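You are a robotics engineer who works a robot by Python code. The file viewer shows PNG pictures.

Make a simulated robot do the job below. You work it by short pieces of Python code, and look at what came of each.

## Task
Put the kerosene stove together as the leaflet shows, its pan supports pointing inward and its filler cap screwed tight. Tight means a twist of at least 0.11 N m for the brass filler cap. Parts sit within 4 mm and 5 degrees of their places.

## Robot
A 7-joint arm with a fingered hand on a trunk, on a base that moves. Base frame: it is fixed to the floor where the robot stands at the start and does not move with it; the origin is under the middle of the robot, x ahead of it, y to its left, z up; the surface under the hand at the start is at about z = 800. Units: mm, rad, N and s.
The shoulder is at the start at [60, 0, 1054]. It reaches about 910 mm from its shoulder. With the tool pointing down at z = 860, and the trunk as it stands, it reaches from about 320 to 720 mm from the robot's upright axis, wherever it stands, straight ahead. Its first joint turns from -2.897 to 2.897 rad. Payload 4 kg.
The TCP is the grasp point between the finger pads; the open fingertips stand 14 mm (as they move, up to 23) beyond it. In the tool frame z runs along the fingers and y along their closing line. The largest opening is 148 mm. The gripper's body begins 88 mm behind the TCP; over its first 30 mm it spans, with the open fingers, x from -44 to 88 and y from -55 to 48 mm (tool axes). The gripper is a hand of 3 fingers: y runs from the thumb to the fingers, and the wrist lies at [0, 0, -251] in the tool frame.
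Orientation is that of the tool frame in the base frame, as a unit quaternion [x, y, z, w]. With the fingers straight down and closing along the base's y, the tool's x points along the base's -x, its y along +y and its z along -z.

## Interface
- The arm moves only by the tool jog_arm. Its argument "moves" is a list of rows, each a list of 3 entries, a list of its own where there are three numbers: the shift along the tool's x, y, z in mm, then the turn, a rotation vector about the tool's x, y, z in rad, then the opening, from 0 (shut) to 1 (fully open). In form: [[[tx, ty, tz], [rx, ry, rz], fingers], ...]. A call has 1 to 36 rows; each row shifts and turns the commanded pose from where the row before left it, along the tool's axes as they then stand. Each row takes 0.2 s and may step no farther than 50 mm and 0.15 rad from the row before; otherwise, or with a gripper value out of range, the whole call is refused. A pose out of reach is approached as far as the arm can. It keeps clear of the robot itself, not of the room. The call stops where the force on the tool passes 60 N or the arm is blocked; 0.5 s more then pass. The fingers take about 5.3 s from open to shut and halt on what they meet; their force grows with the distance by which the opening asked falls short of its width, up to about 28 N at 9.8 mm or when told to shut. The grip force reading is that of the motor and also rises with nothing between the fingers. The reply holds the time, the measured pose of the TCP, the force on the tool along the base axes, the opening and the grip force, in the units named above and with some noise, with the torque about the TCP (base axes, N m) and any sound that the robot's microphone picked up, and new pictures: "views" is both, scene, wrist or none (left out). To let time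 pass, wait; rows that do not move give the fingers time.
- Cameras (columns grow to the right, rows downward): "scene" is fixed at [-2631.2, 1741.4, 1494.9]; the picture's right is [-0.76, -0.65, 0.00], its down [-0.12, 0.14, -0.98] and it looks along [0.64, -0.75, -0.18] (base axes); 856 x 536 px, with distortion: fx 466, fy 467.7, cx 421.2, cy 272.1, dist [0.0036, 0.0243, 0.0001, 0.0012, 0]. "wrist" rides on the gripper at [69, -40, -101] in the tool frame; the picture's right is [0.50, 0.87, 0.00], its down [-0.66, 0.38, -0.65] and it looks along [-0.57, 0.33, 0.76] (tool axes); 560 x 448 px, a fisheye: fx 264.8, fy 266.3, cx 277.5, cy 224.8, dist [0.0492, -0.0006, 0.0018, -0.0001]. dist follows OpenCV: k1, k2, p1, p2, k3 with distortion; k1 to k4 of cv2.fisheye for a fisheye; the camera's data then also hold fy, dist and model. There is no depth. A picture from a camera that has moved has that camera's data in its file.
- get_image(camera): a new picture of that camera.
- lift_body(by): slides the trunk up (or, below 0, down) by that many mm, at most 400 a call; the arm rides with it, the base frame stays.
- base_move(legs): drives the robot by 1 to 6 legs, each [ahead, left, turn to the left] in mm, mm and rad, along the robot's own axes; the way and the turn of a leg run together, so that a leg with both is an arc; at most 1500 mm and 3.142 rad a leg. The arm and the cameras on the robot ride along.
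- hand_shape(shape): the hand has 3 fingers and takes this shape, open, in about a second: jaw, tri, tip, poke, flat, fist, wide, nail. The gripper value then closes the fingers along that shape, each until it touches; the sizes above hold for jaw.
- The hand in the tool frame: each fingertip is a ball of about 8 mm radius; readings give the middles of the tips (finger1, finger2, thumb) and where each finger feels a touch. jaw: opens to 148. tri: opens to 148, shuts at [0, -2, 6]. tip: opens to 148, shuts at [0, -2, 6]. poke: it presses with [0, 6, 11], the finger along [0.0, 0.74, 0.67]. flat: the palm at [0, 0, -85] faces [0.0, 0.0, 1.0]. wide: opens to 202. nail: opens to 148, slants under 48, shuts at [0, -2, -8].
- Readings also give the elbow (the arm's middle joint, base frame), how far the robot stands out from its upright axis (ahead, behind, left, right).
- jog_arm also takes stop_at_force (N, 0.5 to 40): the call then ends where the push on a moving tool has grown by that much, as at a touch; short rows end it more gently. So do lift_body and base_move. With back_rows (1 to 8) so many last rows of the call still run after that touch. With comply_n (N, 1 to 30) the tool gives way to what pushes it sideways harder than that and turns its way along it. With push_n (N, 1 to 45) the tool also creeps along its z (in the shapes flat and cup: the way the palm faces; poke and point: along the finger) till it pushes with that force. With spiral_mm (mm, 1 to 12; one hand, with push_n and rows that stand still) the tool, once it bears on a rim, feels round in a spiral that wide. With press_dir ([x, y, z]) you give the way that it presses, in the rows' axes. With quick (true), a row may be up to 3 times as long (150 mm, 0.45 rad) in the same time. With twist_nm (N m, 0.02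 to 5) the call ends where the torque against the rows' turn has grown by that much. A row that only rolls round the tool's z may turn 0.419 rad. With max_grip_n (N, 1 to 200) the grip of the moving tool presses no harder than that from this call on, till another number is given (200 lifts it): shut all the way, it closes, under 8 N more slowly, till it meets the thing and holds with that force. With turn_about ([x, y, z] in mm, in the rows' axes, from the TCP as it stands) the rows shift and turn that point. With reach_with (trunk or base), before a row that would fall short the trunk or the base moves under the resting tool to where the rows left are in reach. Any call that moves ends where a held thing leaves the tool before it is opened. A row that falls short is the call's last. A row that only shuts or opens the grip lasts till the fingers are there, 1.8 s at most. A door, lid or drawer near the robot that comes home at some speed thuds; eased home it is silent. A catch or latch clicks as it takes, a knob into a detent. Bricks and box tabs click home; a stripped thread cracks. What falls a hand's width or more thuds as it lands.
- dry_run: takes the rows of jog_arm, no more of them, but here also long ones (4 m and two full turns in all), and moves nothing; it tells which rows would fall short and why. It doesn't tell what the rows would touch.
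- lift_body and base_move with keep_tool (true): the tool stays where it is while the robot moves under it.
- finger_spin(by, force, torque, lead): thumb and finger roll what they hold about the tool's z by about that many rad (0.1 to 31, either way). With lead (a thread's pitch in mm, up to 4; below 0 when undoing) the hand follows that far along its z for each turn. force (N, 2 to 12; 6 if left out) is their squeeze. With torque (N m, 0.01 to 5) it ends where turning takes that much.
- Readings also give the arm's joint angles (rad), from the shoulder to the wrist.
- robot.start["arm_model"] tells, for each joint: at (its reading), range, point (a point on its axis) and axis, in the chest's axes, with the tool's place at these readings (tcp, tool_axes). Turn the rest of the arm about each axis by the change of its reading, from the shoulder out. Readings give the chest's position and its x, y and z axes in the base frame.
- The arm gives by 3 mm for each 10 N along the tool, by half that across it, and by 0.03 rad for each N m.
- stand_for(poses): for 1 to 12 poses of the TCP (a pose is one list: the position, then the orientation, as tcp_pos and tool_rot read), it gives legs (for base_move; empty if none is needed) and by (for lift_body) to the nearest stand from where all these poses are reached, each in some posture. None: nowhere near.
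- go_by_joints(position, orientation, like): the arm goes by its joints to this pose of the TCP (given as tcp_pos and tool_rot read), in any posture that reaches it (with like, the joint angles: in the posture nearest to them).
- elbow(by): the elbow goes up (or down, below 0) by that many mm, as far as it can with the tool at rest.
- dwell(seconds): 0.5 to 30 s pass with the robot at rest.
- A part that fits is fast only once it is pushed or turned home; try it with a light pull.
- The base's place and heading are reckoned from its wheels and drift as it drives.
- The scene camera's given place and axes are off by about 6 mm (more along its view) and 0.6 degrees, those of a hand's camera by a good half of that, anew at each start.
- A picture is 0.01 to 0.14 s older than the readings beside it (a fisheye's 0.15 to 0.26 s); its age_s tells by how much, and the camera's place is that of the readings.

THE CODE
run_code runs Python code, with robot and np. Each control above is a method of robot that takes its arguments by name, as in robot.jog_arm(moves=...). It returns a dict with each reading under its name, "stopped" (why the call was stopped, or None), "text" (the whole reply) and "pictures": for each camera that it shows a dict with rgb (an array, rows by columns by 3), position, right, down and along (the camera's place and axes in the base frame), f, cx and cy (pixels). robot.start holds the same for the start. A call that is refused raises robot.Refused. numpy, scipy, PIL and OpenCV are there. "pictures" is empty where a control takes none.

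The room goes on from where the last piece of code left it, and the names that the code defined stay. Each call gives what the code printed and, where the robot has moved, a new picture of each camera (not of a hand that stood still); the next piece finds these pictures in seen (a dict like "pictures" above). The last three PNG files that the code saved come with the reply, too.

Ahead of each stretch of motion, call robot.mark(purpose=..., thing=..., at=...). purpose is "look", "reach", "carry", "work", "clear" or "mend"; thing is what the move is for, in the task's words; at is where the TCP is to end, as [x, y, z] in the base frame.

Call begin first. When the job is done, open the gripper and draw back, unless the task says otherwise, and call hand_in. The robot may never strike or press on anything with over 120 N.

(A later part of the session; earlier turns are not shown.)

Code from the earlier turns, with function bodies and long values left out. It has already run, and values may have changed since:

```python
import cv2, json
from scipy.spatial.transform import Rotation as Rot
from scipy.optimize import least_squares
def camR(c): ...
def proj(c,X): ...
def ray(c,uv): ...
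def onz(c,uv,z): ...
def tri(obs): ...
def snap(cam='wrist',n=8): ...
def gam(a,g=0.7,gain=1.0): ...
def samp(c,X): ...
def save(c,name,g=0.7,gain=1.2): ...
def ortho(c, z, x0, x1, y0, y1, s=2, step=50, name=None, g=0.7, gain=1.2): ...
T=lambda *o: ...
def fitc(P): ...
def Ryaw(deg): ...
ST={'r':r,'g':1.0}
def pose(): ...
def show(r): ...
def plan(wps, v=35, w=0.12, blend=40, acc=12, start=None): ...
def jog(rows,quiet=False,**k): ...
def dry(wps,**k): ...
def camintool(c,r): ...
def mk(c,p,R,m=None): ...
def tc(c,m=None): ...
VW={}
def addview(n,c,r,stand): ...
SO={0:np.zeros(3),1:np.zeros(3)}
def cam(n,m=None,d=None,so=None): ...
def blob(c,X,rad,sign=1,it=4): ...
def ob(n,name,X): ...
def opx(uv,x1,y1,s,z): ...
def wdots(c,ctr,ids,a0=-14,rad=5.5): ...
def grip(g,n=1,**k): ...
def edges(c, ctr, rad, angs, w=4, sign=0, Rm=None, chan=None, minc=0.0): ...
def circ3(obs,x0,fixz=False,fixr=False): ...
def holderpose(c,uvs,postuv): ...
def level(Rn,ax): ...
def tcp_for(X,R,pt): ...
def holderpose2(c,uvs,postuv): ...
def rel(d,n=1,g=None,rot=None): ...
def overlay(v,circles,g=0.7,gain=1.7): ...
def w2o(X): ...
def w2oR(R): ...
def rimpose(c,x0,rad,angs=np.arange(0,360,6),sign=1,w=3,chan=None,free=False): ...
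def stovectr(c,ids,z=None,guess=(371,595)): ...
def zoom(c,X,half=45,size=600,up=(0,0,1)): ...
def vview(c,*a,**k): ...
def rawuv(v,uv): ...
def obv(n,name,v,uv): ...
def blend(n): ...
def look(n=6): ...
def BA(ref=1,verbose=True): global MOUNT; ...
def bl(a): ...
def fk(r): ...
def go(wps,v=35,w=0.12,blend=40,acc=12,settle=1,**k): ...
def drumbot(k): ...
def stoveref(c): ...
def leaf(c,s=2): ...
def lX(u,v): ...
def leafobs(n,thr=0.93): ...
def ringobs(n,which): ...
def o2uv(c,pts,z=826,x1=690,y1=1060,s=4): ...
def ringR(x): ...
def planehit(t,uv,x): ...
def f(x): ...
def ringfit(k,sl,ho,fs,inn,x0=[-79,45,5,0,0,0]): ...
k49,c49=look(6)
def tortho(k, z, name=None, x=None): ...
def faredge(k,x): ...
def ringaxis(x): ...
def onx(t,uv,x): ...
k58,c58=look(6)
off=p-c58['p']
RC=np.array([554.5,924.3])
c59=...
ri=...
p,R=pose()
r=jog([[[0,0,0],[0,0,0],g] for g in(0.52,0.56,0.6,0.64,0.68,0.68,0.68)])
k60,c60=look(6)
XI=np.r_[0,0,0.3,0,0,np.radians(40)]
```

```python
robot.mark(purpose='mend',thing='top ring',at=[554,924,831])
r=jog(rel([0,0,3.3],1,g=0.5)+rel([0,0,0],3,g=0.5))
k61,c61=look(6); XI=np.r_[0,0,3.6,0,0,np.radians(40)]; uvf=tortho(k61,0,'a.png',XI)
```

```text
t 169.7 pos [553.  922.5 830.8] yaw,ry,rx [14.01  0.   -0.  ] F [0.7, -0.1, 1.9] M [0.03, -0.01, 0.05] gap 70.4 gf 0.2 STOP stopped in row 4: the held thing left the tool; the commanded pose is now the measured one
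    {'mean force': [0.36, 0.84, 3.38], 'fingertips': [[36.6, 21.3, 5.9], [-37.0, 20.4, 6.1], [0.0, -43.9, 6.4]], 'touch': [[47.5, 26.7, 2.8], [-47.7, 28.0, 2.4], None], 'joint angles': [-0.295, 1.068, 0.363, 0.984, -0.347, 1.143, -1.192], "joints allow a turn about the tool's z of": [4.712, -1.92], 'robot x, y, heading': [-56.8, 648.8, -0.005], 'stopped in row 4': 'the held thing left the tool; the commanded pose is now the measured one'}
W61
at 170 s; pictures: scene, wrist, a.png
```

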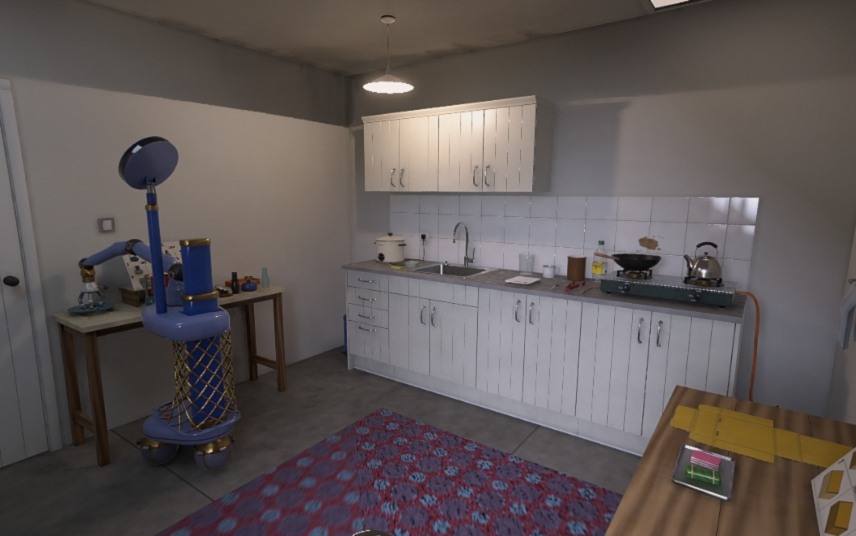

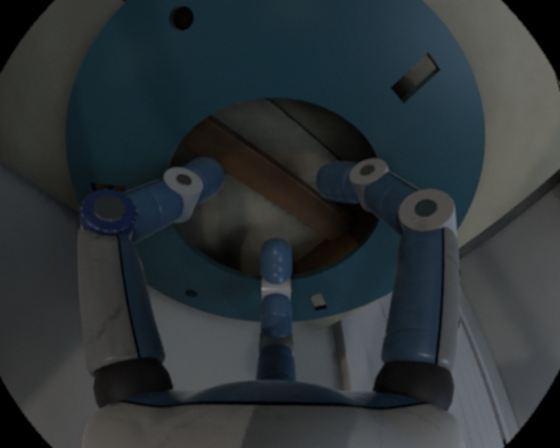

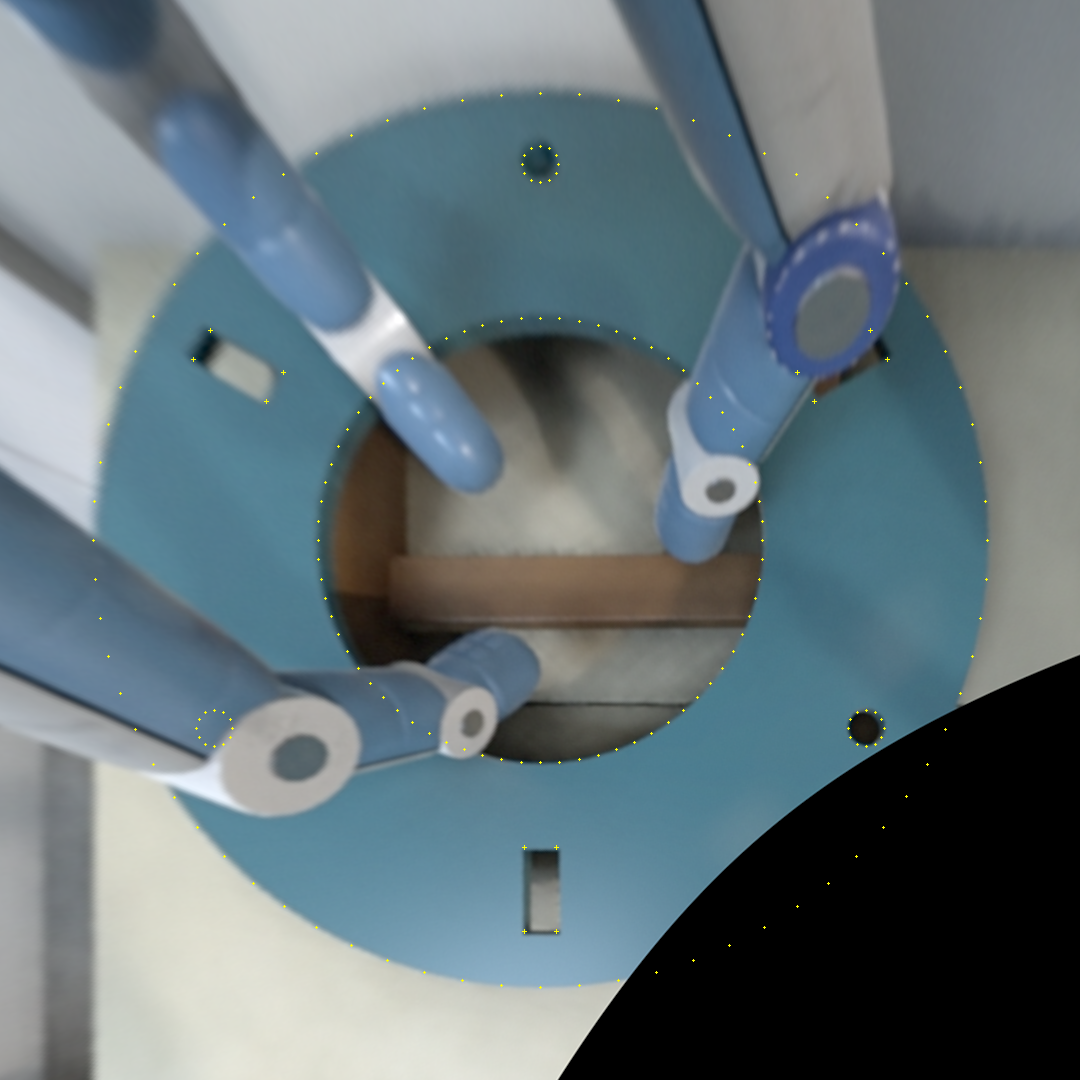

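```python
r=jog(rel([0,0,0.4],1,g=0.52)+rel([0,0,0.3],1,g=0.55)+rel([0,0,0.3],1,g=0.572)+rel([0,0,0],1,g=0.572))
robot.mark(purpose='carry',thing='top ring',at=[369,595,1006])
r=jog(rel([0,0,10],5)+rel([0,0,0.02],3))
k62,c62=look(6); XI=np.r_[0,0,5.6,0,0,np.radians(40)]; uvf=tortho(k62,0,'a.png',XI)
```

```text
t 176.7 pos [554.7 923.6 835.9] yaw,ry,rx [14.13  0.24  1.01] F [0.0, -0.7, 9.4] M [0.52, 0.14, -0.03] gap 81.2 gf 0.2 STOP None
    {'fingertips': [[41.6, 24.8, 5.3], [-41.5, 24.4, 6.6], [0.2, -46.9, 4.9]], 'touch': [[48.1, 27.0, 7.9], [-46.6, 28.5, 7.9], [-4.6, -53.4, 6.3]], 'joint angles': [-0.283, 1.061, 0.374, 0.988, -0.337, 1.141, -1.201], "joints allow a turn about the tool's z of": [4.712, -1.92], 'robot x, y, heading': [-56.8, 648.9, -0.005]}
t 178.4 pos [555.3 923.4 843.5] yaw,ry,rx [14.01  0.13  0.1 ] F [0.2, 0.0, -0.8] M [-0.02, 0.0, 0.03] gap 84.0 gf 0.0 STOP None
    {'mean force': [-0.25, 0.17, 0.6], 'fingertips': [[42.9, 24.9, 6.2], [-44.0, 25.1, 6.0], [0.1, -49.0, 5.8]], 'touch': [None, [-43.3, 30.2, 14.3], None], 'joint angles': [-0.295, 1.054, 0.367, 0.976, -0.344, 1.164, -1.196], "joints allow a turn about the tool's z of": [4.712, -1.92], 'robot x, y, heading': [-56.8, 648.9, -0.005]}
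W62
at 178 s; pictures: scene, wrist, a.png
```

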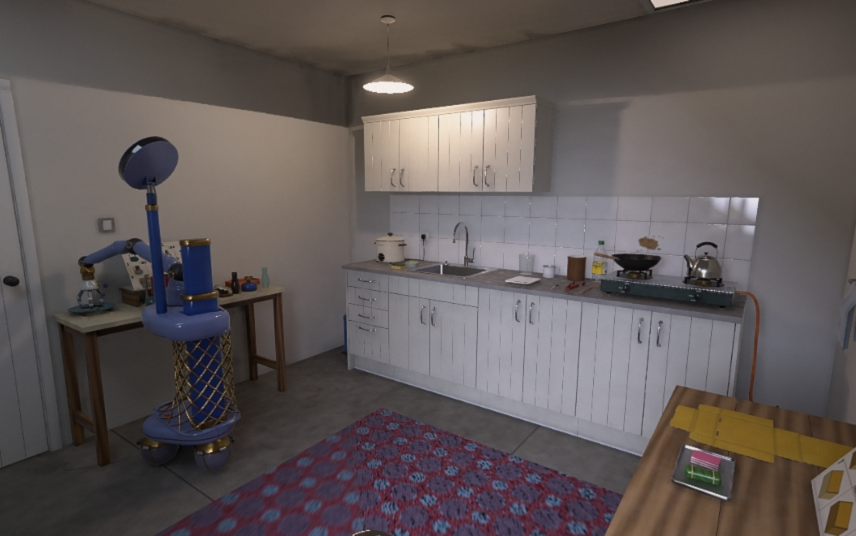

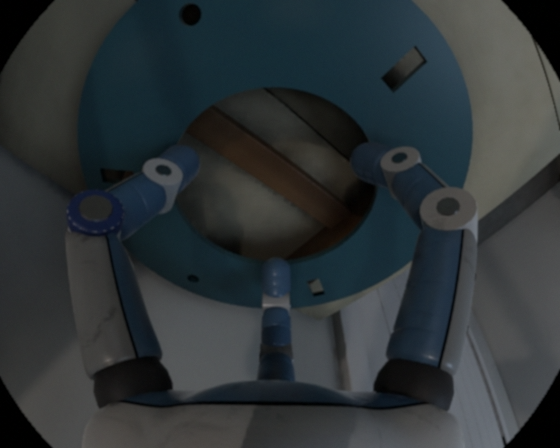

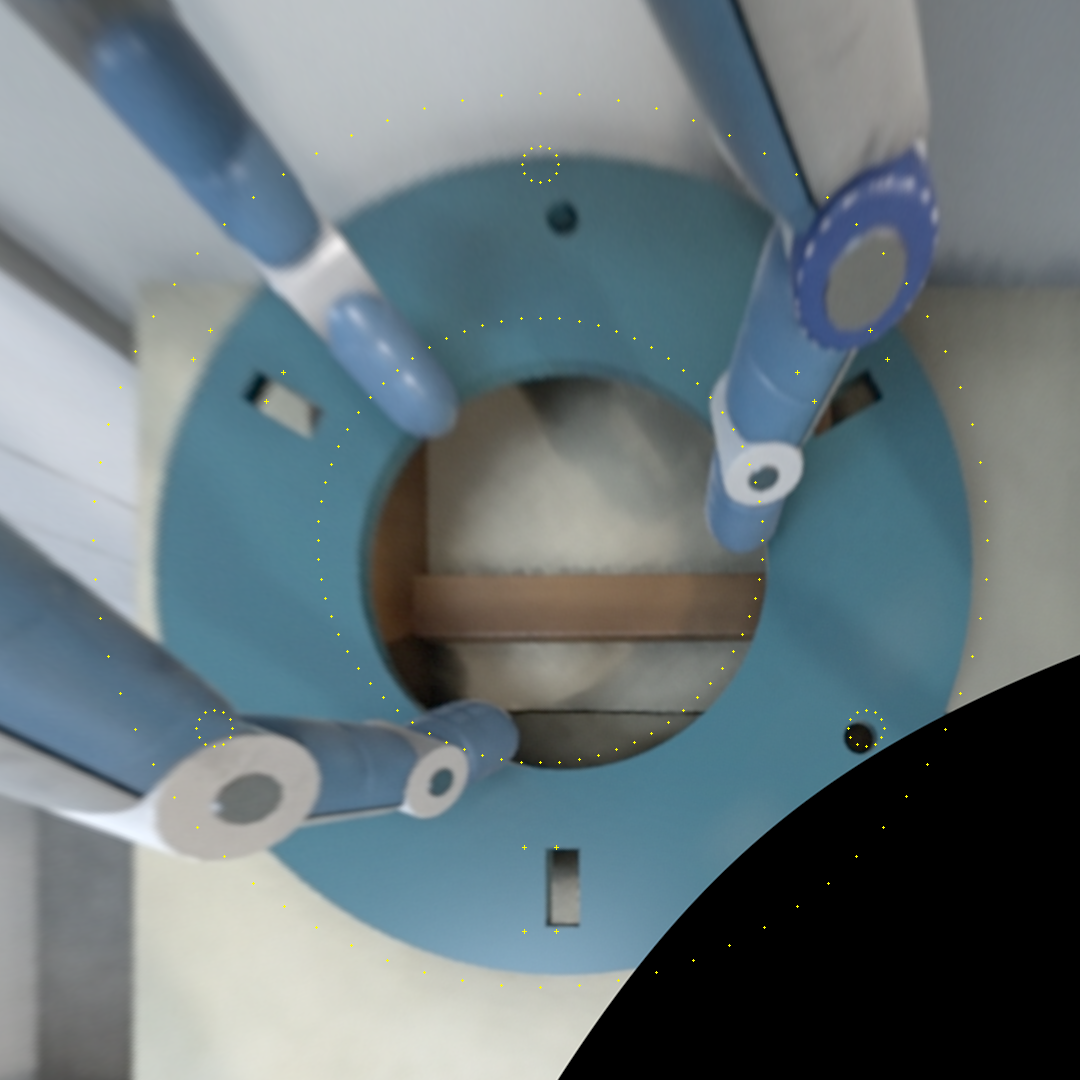

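```python
ri=circ3([(c62,edges(c62,[555,924.5,827],55.3,np.r_[180:270:4],sign=-1,w=4,chan=[1,0,-1]))],[555,924.5,827,55.3],fixz=True,fixr=True); print(ri,c62['p'])
UU=np.array([0.866,-0.5,0]); Rp=level(Ryaw(-26),-0.07*UU+[0,0,1]); RCt=-91*UU+[0,0,-2.1]
tg=tcp_for(np.r_[ri[0][:2],827],Rp,RCt); p,R=pose(); off=p-c62['p']; print(tg)
robot.mark(purpose='mend',thing='top ring',at=[float(a) for a in tg])
r=go([(p+[-8,0,22],None,0.572),(tg+off+[0,0,30],Rp,0.58),(tg+off,None,0.58)],v=22,acc=7,blend=12,settle=3)
XP=np.r_[RCt,(Rot.from_rotvec(-np.cross(-0.07*UU+[0,0,1],[0,0,1]))).as_rotvec()]; print(ringaxis(XP))
k63,c63=look(8); uvf=tortho(k63,0,'a.png',XP)
```

```text
(array([554.64, 923.46, 827.  ,  55.3 ]), np.float64(0.06212135656387119)) [555.73 925.19 843.31]
[463.94 917.12 831.25]
t 181.3 pos [461.7 915.5 830.8] yaw,ry,rx [-25.99   4.13  -0.58] F [0.7, 0.4, -0.6] M [-0.01, 0.0, 0.03] gap 85.2 gf 0.0 STOP None
    {'mean force': [-0.28, 0.17, 0.4], 'fingertips': [[42.9, 24.9, 6.2], [-44.0, 25.1, 6.0], [0.1, -49.0, 5.8]], 'joint angles': [-0.358, 0.841, 0.241, 1.419, -0.183, 0.972, -0.485], "joints allow a turn about the tool's z of": [4.189, -2.967], 'robot x, y, heading': [-56.8, 648.9, -0.005]}
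[-0.06  0.03  1.  ]
W63
at 181 s; pictures: scene, wrist, a.png
```

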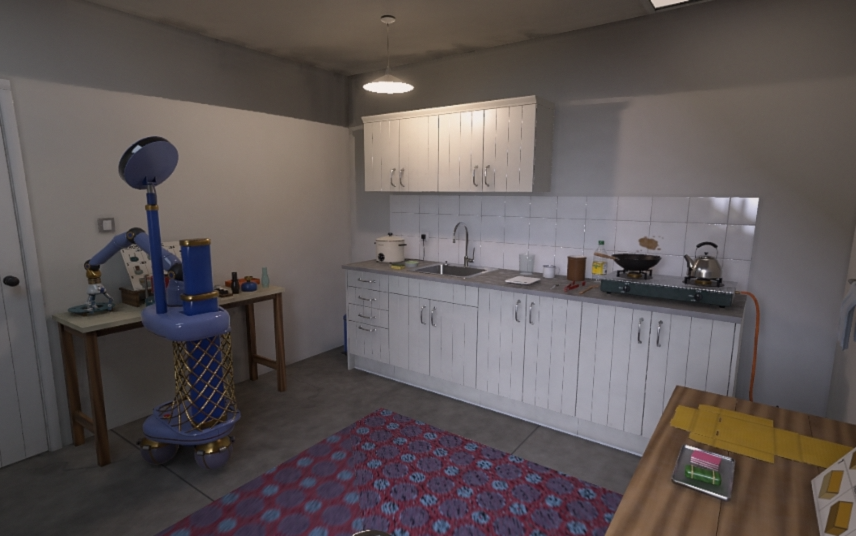

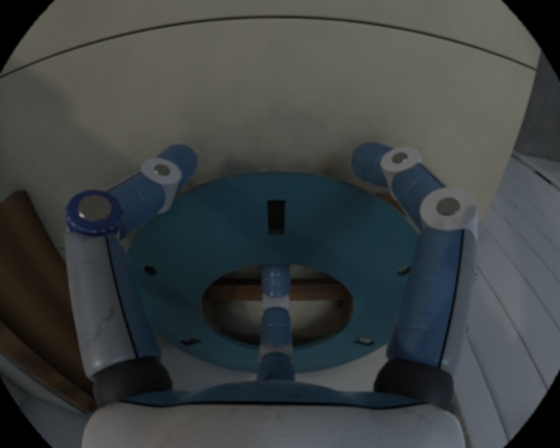

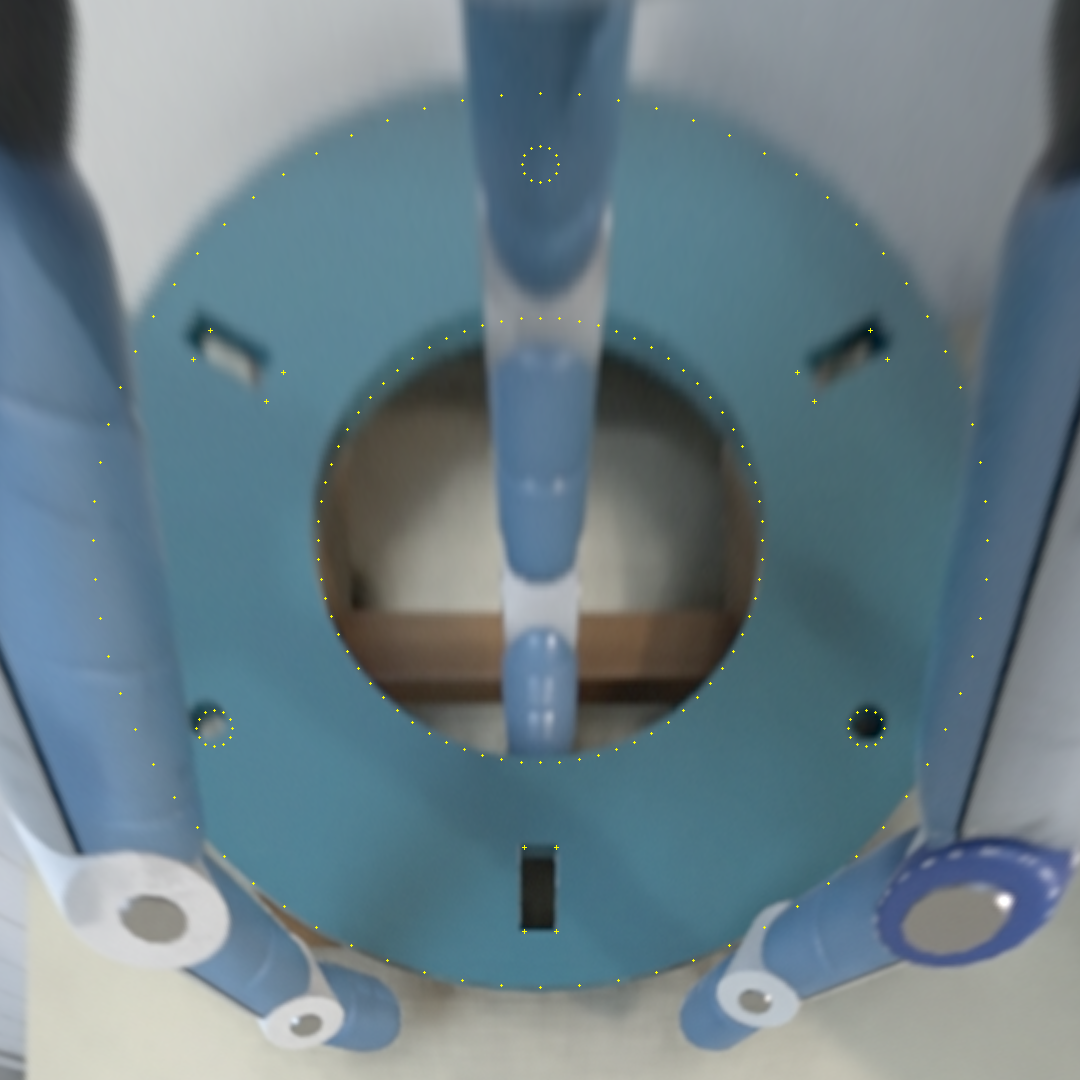

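```python
x63=ringfit(k63,uvf([(521,845),(555,845),(555,930),(521,930)]),uvf([(210,722),(867,723)]),uvf([(229,352),(848,353)]),uvf([(315,535),(763,535),(500,753),(580,753),(400,707),(680,706)]),XP)
```

```text
[-78.67  45.81  -3.65] [-2.33 -4.03  0.09] [ 0.26  0.17  0.25 -0.07  0.22 -0.12  0.23  0.14 -0.17 -0.09 -0.18  0.03
  0.28  0.34  0.29 -0.17 -0.3  -0.22 -0.28 -0.2  -0.35 -0.2 ]
top z at inner, outer contacts [0.86, 5.03, 5.04] d 91.03526189725513
at 181 s; pictures: none, as the robot has not moved
```

```python
r=jog(rel([0,0,0.6],1,g=0.54)+[[[0,0,0],[0,0,0],g] for g in(0.46,0.43,0.395,0.395)],max_grip_n=22)
if r['finger_gap']>60:
    r=jog([[[0,0,0],[0,0,0],0.36]]*3)
k64,c64=look(8); uvf=tortho(k64,0,'a.png',x63+np.r_[-4.5*UU,0,0,0])
```

```text
t 183.4 pos [461.7 915.6 830.4] yaw,ry,rx [-25.88   4.24  -0.55] F [0.3, -0.2, -0.2] M [-0.03, 0.05, 0.01] gap 45.0 gf 2.0 STOP None
    {'mean force': [-0.15, -0.26, -0.13], 'fingertips': [[19.8, 10.4, 2.9], [-24.8, 15.1, 4.7], [0.0, -30.0, 4.7]], 'touch': [None, [-33.1, 18.9, -12.0], [-5.6, -35.1, -13.9]], 'joint angles': [-0.358, 0.843, 0.241, 1.417, -0.183, 0.974, -0.485], "joints allow a turn about the tool's z of": [4.189, -2.967], 'robot x, y, heading': [-56.8, 648.9, -0.005]}
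W64
at 183 s; pictures: scene, wrist, a.png
```

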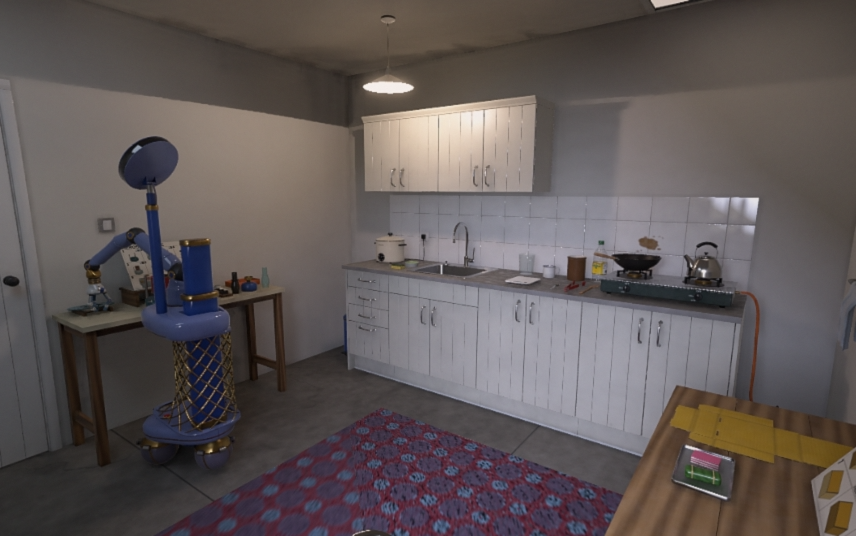

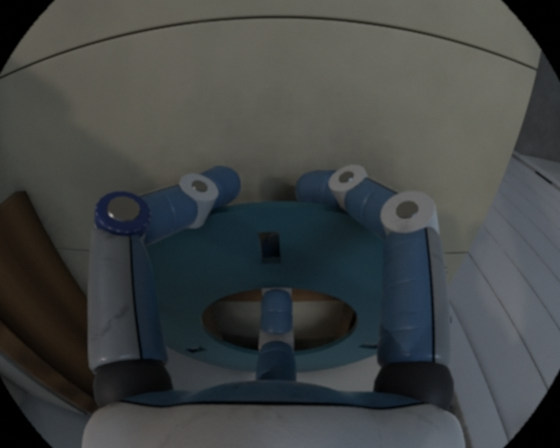

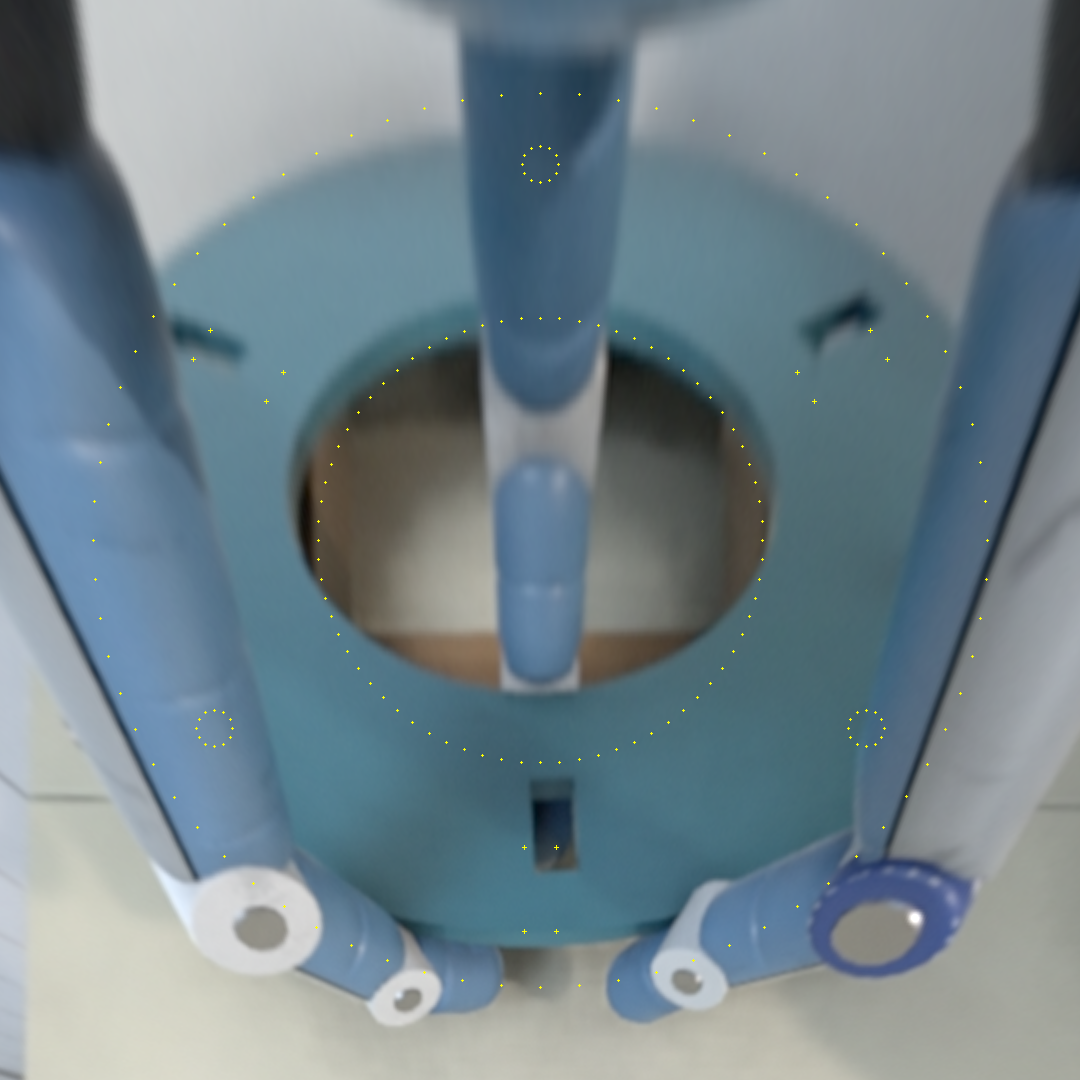

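```python
r=jog([[[0,0,0],[0,0,0],g] for g in(0.43,0.47,0.51,0.55,0.58,0.58)])
k65,c65=look(8); uvf=tortho(k65,0,'a.png',x63+np.r_[0,0,0.6,0,0,0])
```

```text
t 186.2 pos [461.7 915.4 830.9] yaw,ry,rx [-25.88   4.24  -0.55] F [0.1, -0.3, 0.3] M [0.0, -0.01, 0.01] gap 84.4 gf 0.0 STOP None
    {'mean force': [-0.06, 0.13, -0.88], 'fingertips': [[44.1, 25.0, 6.1], [-44.3, 24.8, 6.5], [-0.2, -50.5, 5.8]], 'joint angles': [-0.358, 0.841, 0.241, 1.419, -0.183, 0.972, -0.485], "joints allow a turn about the tool's z of": [4.189, -2.967], 'robot x, y, heading': [-56.8, 648.9, -0.005]}
W65
at 186 s; pictures: scene, wrist, a.png
```

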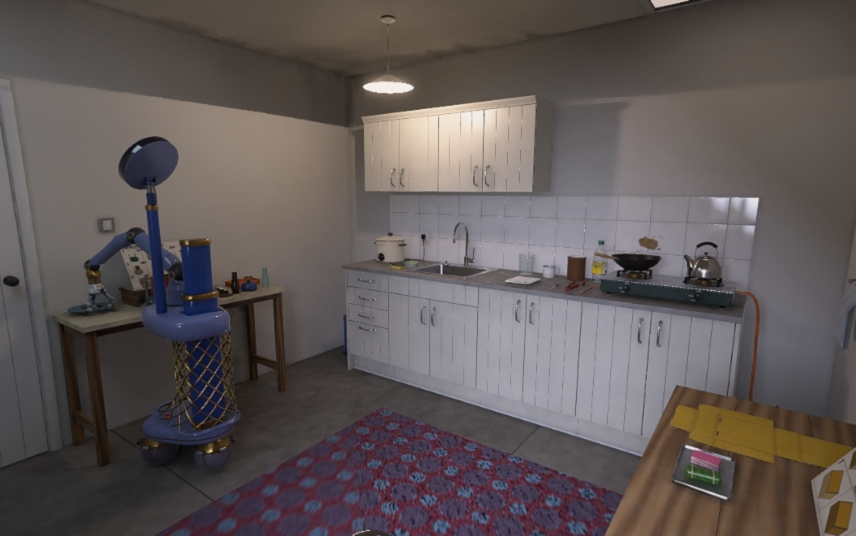

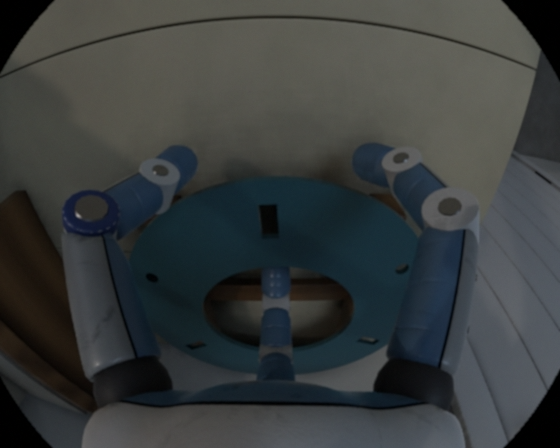

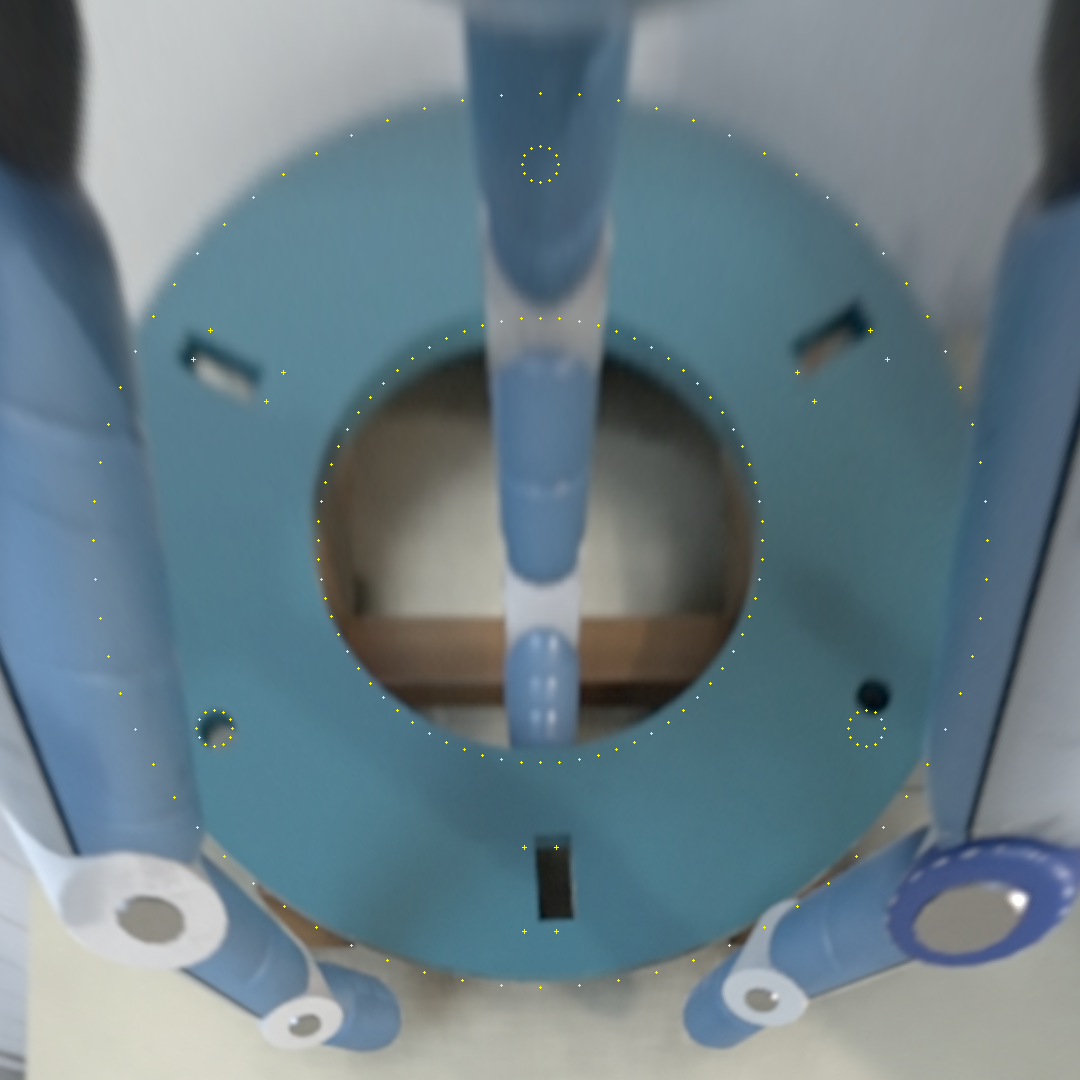

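```python
x65=ringfit(k65,uvf([(536,837),(570,835),(574,918),(540,920)]),uvf([(216,729),(874,696)]),uvf([(220,369),(832,338)]),uvf([(313,530),(757,530),(500,747),(590,742),(400,705),(680,695)]),x63)
def relmove(xnow,xwant):
    # tool-frame step that turns the ring's pose in the hand from xnow into xwant
    Q=ringR(xnow)*ringR(xwant).inv(); return xnow[:3]-Q.apply(xwant[:3]),Q.as_rotvec()
xw=np.r_[-91.3*UU+[0,0,5.3],0,0,x65[5]]; dt,dr=relmove(x65,xw); print(dt,np.degrees(dr))
r=jog([[(dt/2).tolist(),(dr/2).tolist(),0.56]]*2+[[[0,0,0],[0,0,0],0.56]]+[[[0,0,0],[0,0,0],0.47]]*2,max_grip_n=4)
k66,c66=look(8); uvf=tortho(k66,0,'a.png',xw)
```

```text
[-79.73  47.7   -4.4 ] [-2.27 -3.84 -3.01] [ 0.61 -0.02  0.55 -0.23  0.09 -0.09  0.15  0.1  -0.63 -0.06 -0.48  0.06
  0.38  0.16  0.25 -0.29 -0.44 -0.52  0.18 -0.07  0.23 -0.26]
top z at inner, outer contacts [-0.08, 3.95, 3.87] d 92.9107753939033
[-0.55  1.98 -2.6 ] [-2.37 -3.77 -0.  ]
t 188.4 pos [464.6 916.5 833.6] yaw,ry,rx [-26.01  -0.52   0.23] F [0.0, -0.2, -0.3] M [-0.01, -0.01, 0.01] gap 69.9 gf 0.0 STOP None
    {'mean force': [0.48, -0.1, -0.01], 'fingertips': [[36.6, 20.9, 5.8], [-38.9, 22.2, 6.3], [0.4, -41.7, 5.8]], 'touch': [None, [-31.5, 17.9, 6.1], None], 'joint angles': [-0.375, 0.785, 0.223, 1.513, -0.209, 0.857, -0.449], "joints allow a turn about the tool's z of": [4.189, -2.967], 'robot x, y, heading': [-56.8, 648.9, -0.005]}
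W66
at 188 s; pictures: scene, wrist, a.png
```

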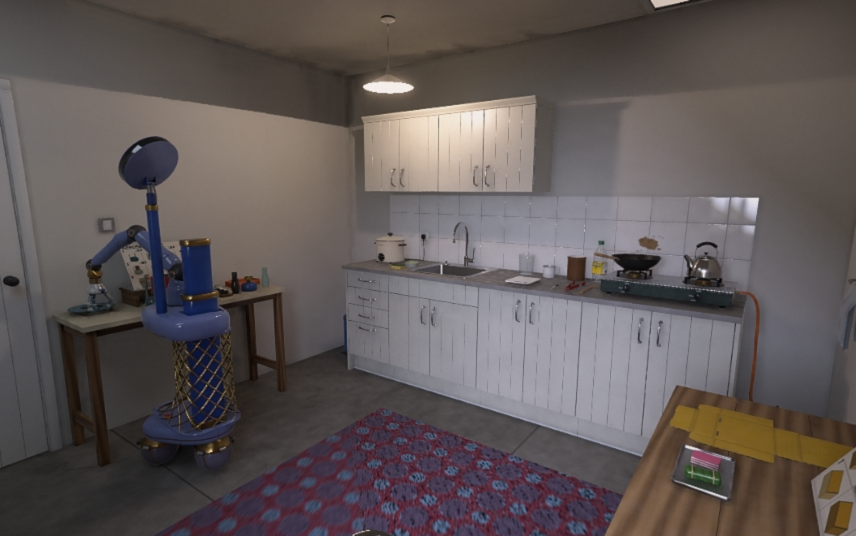

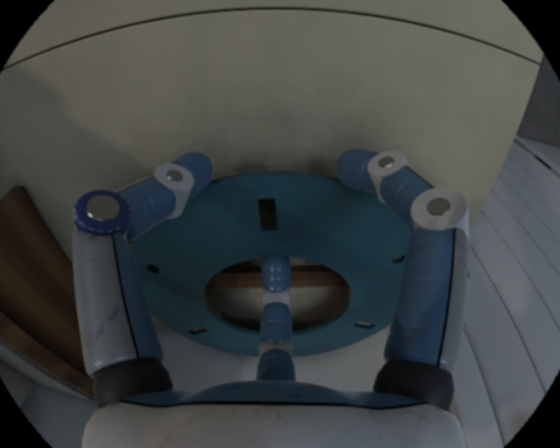

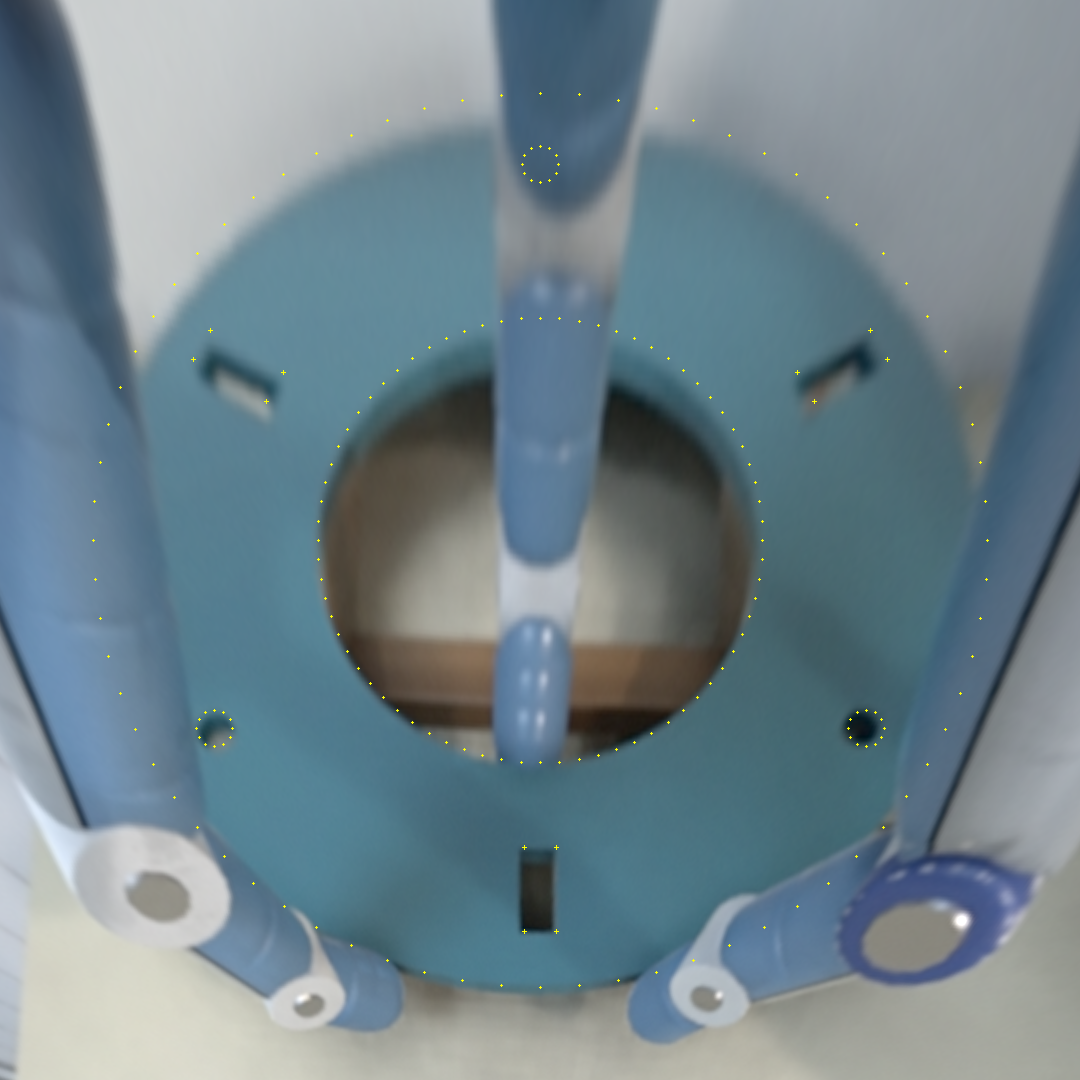

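```python
x66=ringfit(k66,uvf([(520,850),(553,850),(553,931),(520,931)]),uvf([(216,731),(862,727)]),uvf([(240,385),(834,380)]),uvf([(324,555),(752,555),(480,757),(590,754),(400,712),(680,709)]),xw)
_=tortho(k49,5,None,np.array([-78.8,45.5,5.0,0,0,np.radians(-3.9)]))
x49=ringfit(k49,_([(522,850),(555,850),(556,933),(522,933)]),_([(214,729),(866,724)]),_([(236,372),(845,365)]),_([(322,545),(759,545),(480,755),(600,755),(400,712),(680,712)]),xw)
```

```text
[-79.25  46.47   6.79] [ 0.63  0.31 -2.92] [ 0.78  0.14  0.81  0.05  0.34  0.04  0.32  0.12 -0.49 -0.07 -0.5  -0.25
  0.25  0.27  0.42  0.21 -0.99 -0.9   0.01 -0.57 -0.76 -0.3 ]
top z at inner, outer contacts [6.21, 5.89, 5.45] d 91.87161727839714
[-78.5   45.63   4.82] [ 0.2  -0.29 -3.9 ] [ 0.6   0.12  0.64  0.07  0.35 -0.19  0.32  0.11 -0.58  0.11 -0.81  0.16
  0.41  0.17  0.42 -0.24 -0.93 -0.6  -0.05  0.18 -0.39  0.05]
top z at inner, outer contacts [4.95, 5.27, 4.89] d 90.80032087530813
at 188 s; pictures: none, as the robot has not moved
```

```python
def timg(k,x):
    t=tc(VW[k]['c']); g=(np.arange(1080)-540)/4; b,a=np.meshgrid(-g,g)
    return cv2.GaussianBlur(samp(t,x[:3]+ringR(x).apply(np.stack([a,b,0*a],-1).reshape(-1,3)).reshape(1080,1080,3)),(0,0),2)
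RREF=timg(k66,x66); RP=[(540,890,55,32),(866,728,24,24),(222,728,22,18),(238,366,45,52),(842,366,45,52)]
def ringtrack(k,x,m=24,use=range(5)):
    t=tc(VW[k]['c'])
    for it in range(2):
        I=timg(k,x); U=[];Q=[];sc=[]
        for i in use:
            u,v,h,w=RP[i]; M=cv2.matchTemplate(I[v-h-m:v+h+m+1,u-w-m:u+w+m+1],RREF[v-h:v+h+1,u-w:u+w+1],cv2.TM_CCOEFF_NORMED); yy,xx=np.unravel_index(M.argmax(),M.shape); sc.append(round(float(M.max()),2))
            if M.max()>0.8: U.append(proj(t,x[:3]+ringR(x).apply([(v+yy-m-540)/4,(540-u-xx+m)/4,0]))); Q.append([(v-540)/4,(540-u)/4,0])
        s=least_squares(lambda x:(proj(t,x[:3]+ringR(x).apply(Q))-U).ravel(),x); x=s.x
    print(x[:3],np.degrees(x[3:]),sc,np.abs(s.fun).max().round(2),'tops',[round(float((x[:3]+ringR(x).apply(q))[2]),2) for q in([55.6,0,0],[107,34,0],[107,-34,0])]); return x
al=0.033; xw=np.r_[-91.3*UU+[0,0,5.8-107*al],(Rot.from_rotvec(-np.cross(-al*UU+[0,0,1],[0,0,1]))*Rot.from_rotvec([0,0,x66[5]])).as_rotvec()]
dt,dr=relmove(x66,xw); print(dt,np.degrees(dr))
r=jog([[dt.tolist(),dr.tolist(),0.47]]+[[[0,0,0],[0,0,0],0.47]]*3)
k67,c67=look(8); x67=ringtrack(k67,xw); uvf=tortho(k67,0,'a.png',x67)
```

```text
[-0.33  0.95  0.59] [1.59 1.94 0.01]
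t 189.3 pos [464.9 917.6 833.1] yaw,ry,rx [-26.01   1.77  -0.53] F [1.0, 0.1, 0.4] M [0.0, -0.02, -0.01] gap 69.9 gf 0.1 STOP None
    {'mean force': [0.42, 0.0, 0.24], 'fingertips': [[36.6, 20.9, 5.8], [-36.1, 22.4, 5.3], [-0.4, -43.3, 5.6]], 'touch': [None, [-31.5, 17.1, 6.5], None], 'joint angles': [-0.37, 0.815, 0.23, 1.456, -0.197, 0.925, -0.464], "joints allow a turn about the tool's z of": [4.189, -2.967], 'robot x, y, heading': [-56.8, 648.9, -0.005]}
W67
[-78.78  45.85   2.6 ] [-1.08 -1.54 -2.97] [1.0, 0.99, 0.99, 0.96, 0.99] 0.17 tops [4.42, 6.03, 6.17]
at 189 s; pictures: scene, wrist, a.png
```

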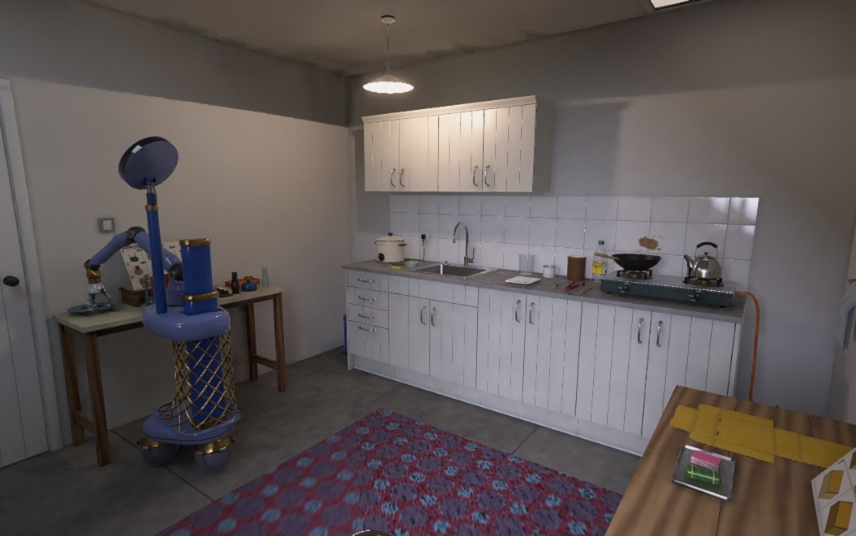

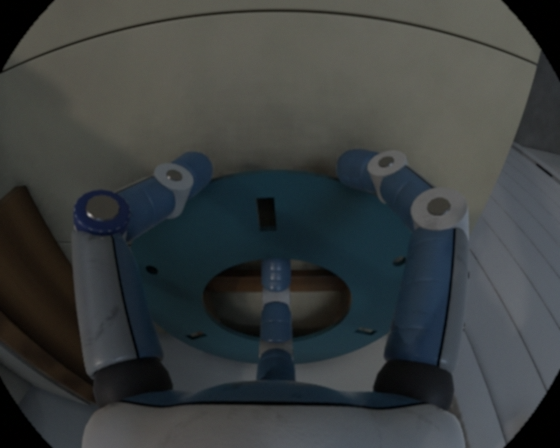

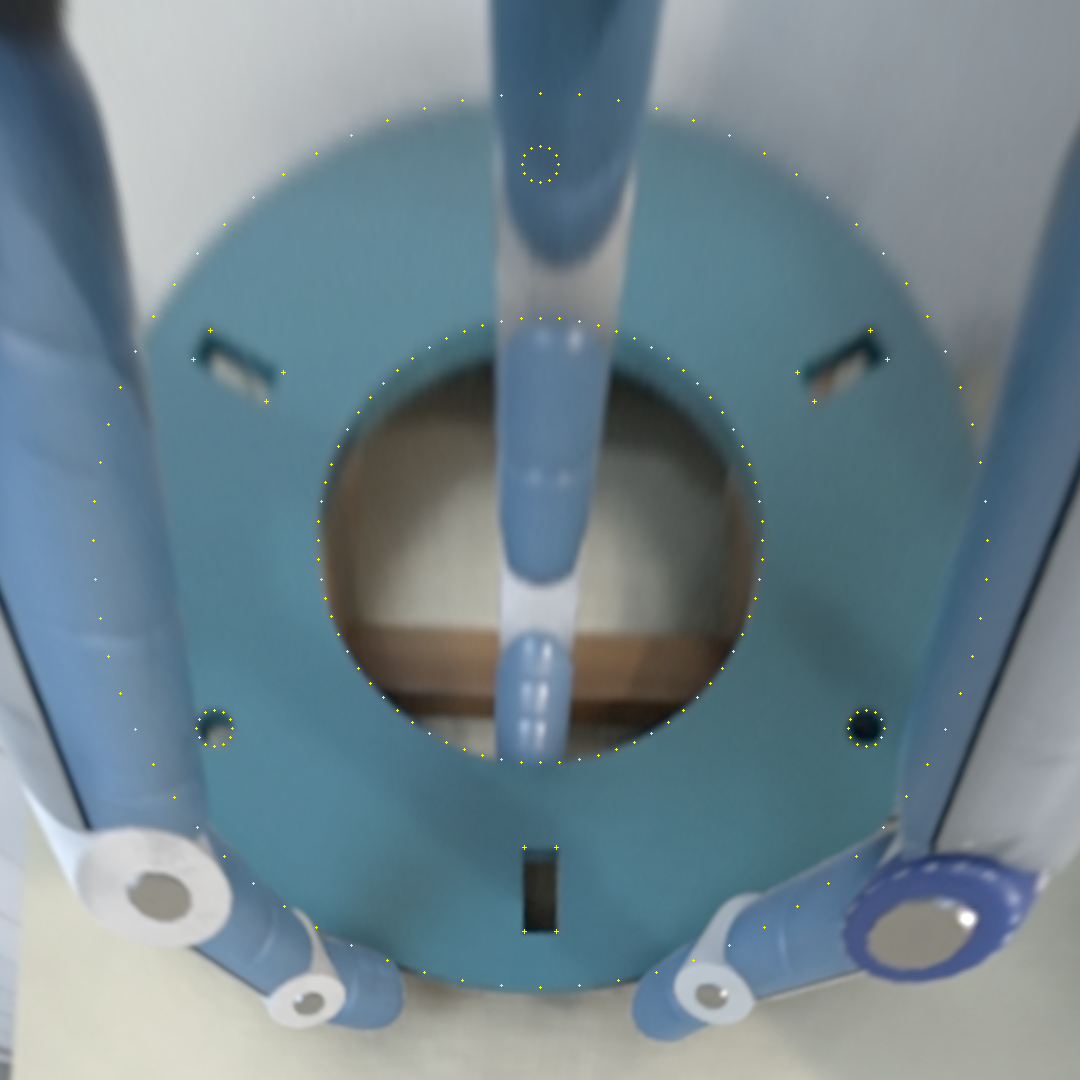

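```python
r=jog([[[0,0,0],[0,0,0],0.435]]+[[[0,0,0],[0,0,0],0.395]]*2,max_grip_n=16)
if r['finger_gap']>60:
    r=jog([[[0,0,0],[0,0,0],0.365]]*2,max_grip_n=21)
    if r['finger_gap']>57:
        r=jog([[[0,0,0],[0,0,0],0.0]]*2,max_grip_n=27)
k68,c68=look(8)
try: x68=ringtrack(k68,x67+np.r_[-6*UU,0,0,0])
except Exception as e: print(e); x68=x67
uvf=tortho(k68,0,'a.png',x68)
```

```text
t 190.8 pos [464.5 918.  832.8] yaw,ry,rx [-26.01   1.77  -0.53] F [-0.6, -0.1, 0.4] M [0.0, -0.07, 0.08] gap 62.4 gf 11.0 STOP None
    {'mean force': [-0.29, -0.17, 0.06], 'fingertips': [[30.5, 16.5, 5.5], [-38.3, 21.0, 5.3], [-0.1, -35.6, 5.3]], 'touch': [[26.8, 17.1, 4.0], [-32.4, 18.5, 6.3], [-4.7, -33.3, 5.9]], 'joint angles': [-0.372, 0.815, 0.23, 1.457, -0.199, 0.922, -0.463], "joints allow a turn about the tool's z of": [4.189, -2.967], 'robot x, y, heading': [-56.8, 648.9, -0.005]}
t 191.5 pos [464.1 917.1 832.8] yaw,ry,rx [-26.01   1.66  -0.56] F [-1.1, 0.8, 0.0] M [-0.01, -0.13, 0.04] gap 60.9 gf 20.4 STOP None
    {'mean force': [-0.6, 0.64, 0.43], 'fingertips': [[28.7, 15.0, 4.0], [-38.8, 20.7, 6.2], [0.8, -32.3, 3.9]], 'touch': [[24.3, 15.9, 4.3], [-35.2, 18.9, 5.6], [-3.7, -30.3, 3.6]], 'joint angles': [-0.374, 0.815, 0.229, 1.459, -0.199, 0.92, -0.463], "joints allow a turn about the tool's z of": [4.189, -2.967], 'robot x, y, heading': [-56.8, 648.9, -0.005]}
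t 192.2 pos [463.6 917.2 832.7] yaw,ry,rx [-26.01   1.63  -0.45] F [-2.4, 0.6, 0.2] M [-0.02, -0.15, -0.04] gap 60.3 gf 26.9 STOP None
    {'mean force': [-1.14, -0.14, 0.18], 'fingertips': [[28.7, 15.0, 3.7], [-38.8, 20.5, 4.8], [0.3, -33.2, 3.4]], 'touch': [[23.0, 16.1, 4.1], [-35.0, 18.1, 5.7], [-3.7, -29.9, 3.6]], 'joint angles': [-0.374, 0.813, 0.229, 1.461, -0.199, 0.918, -0.461], "joints allow a turn about the tool's z of": [4.189, -2.967], 'robot x, y, heading': [-56.8, 648.9, -0.005]}
W68
[-83.55  47.44   2.89] [-1.17 -1.73 -4.35] [0.99, 0.98, 0.82, 0.96, 0.98] 1.06 tops [4.91, 6.74, 6.82]
at 192 s; pictures: scene, wrist, a.png
```

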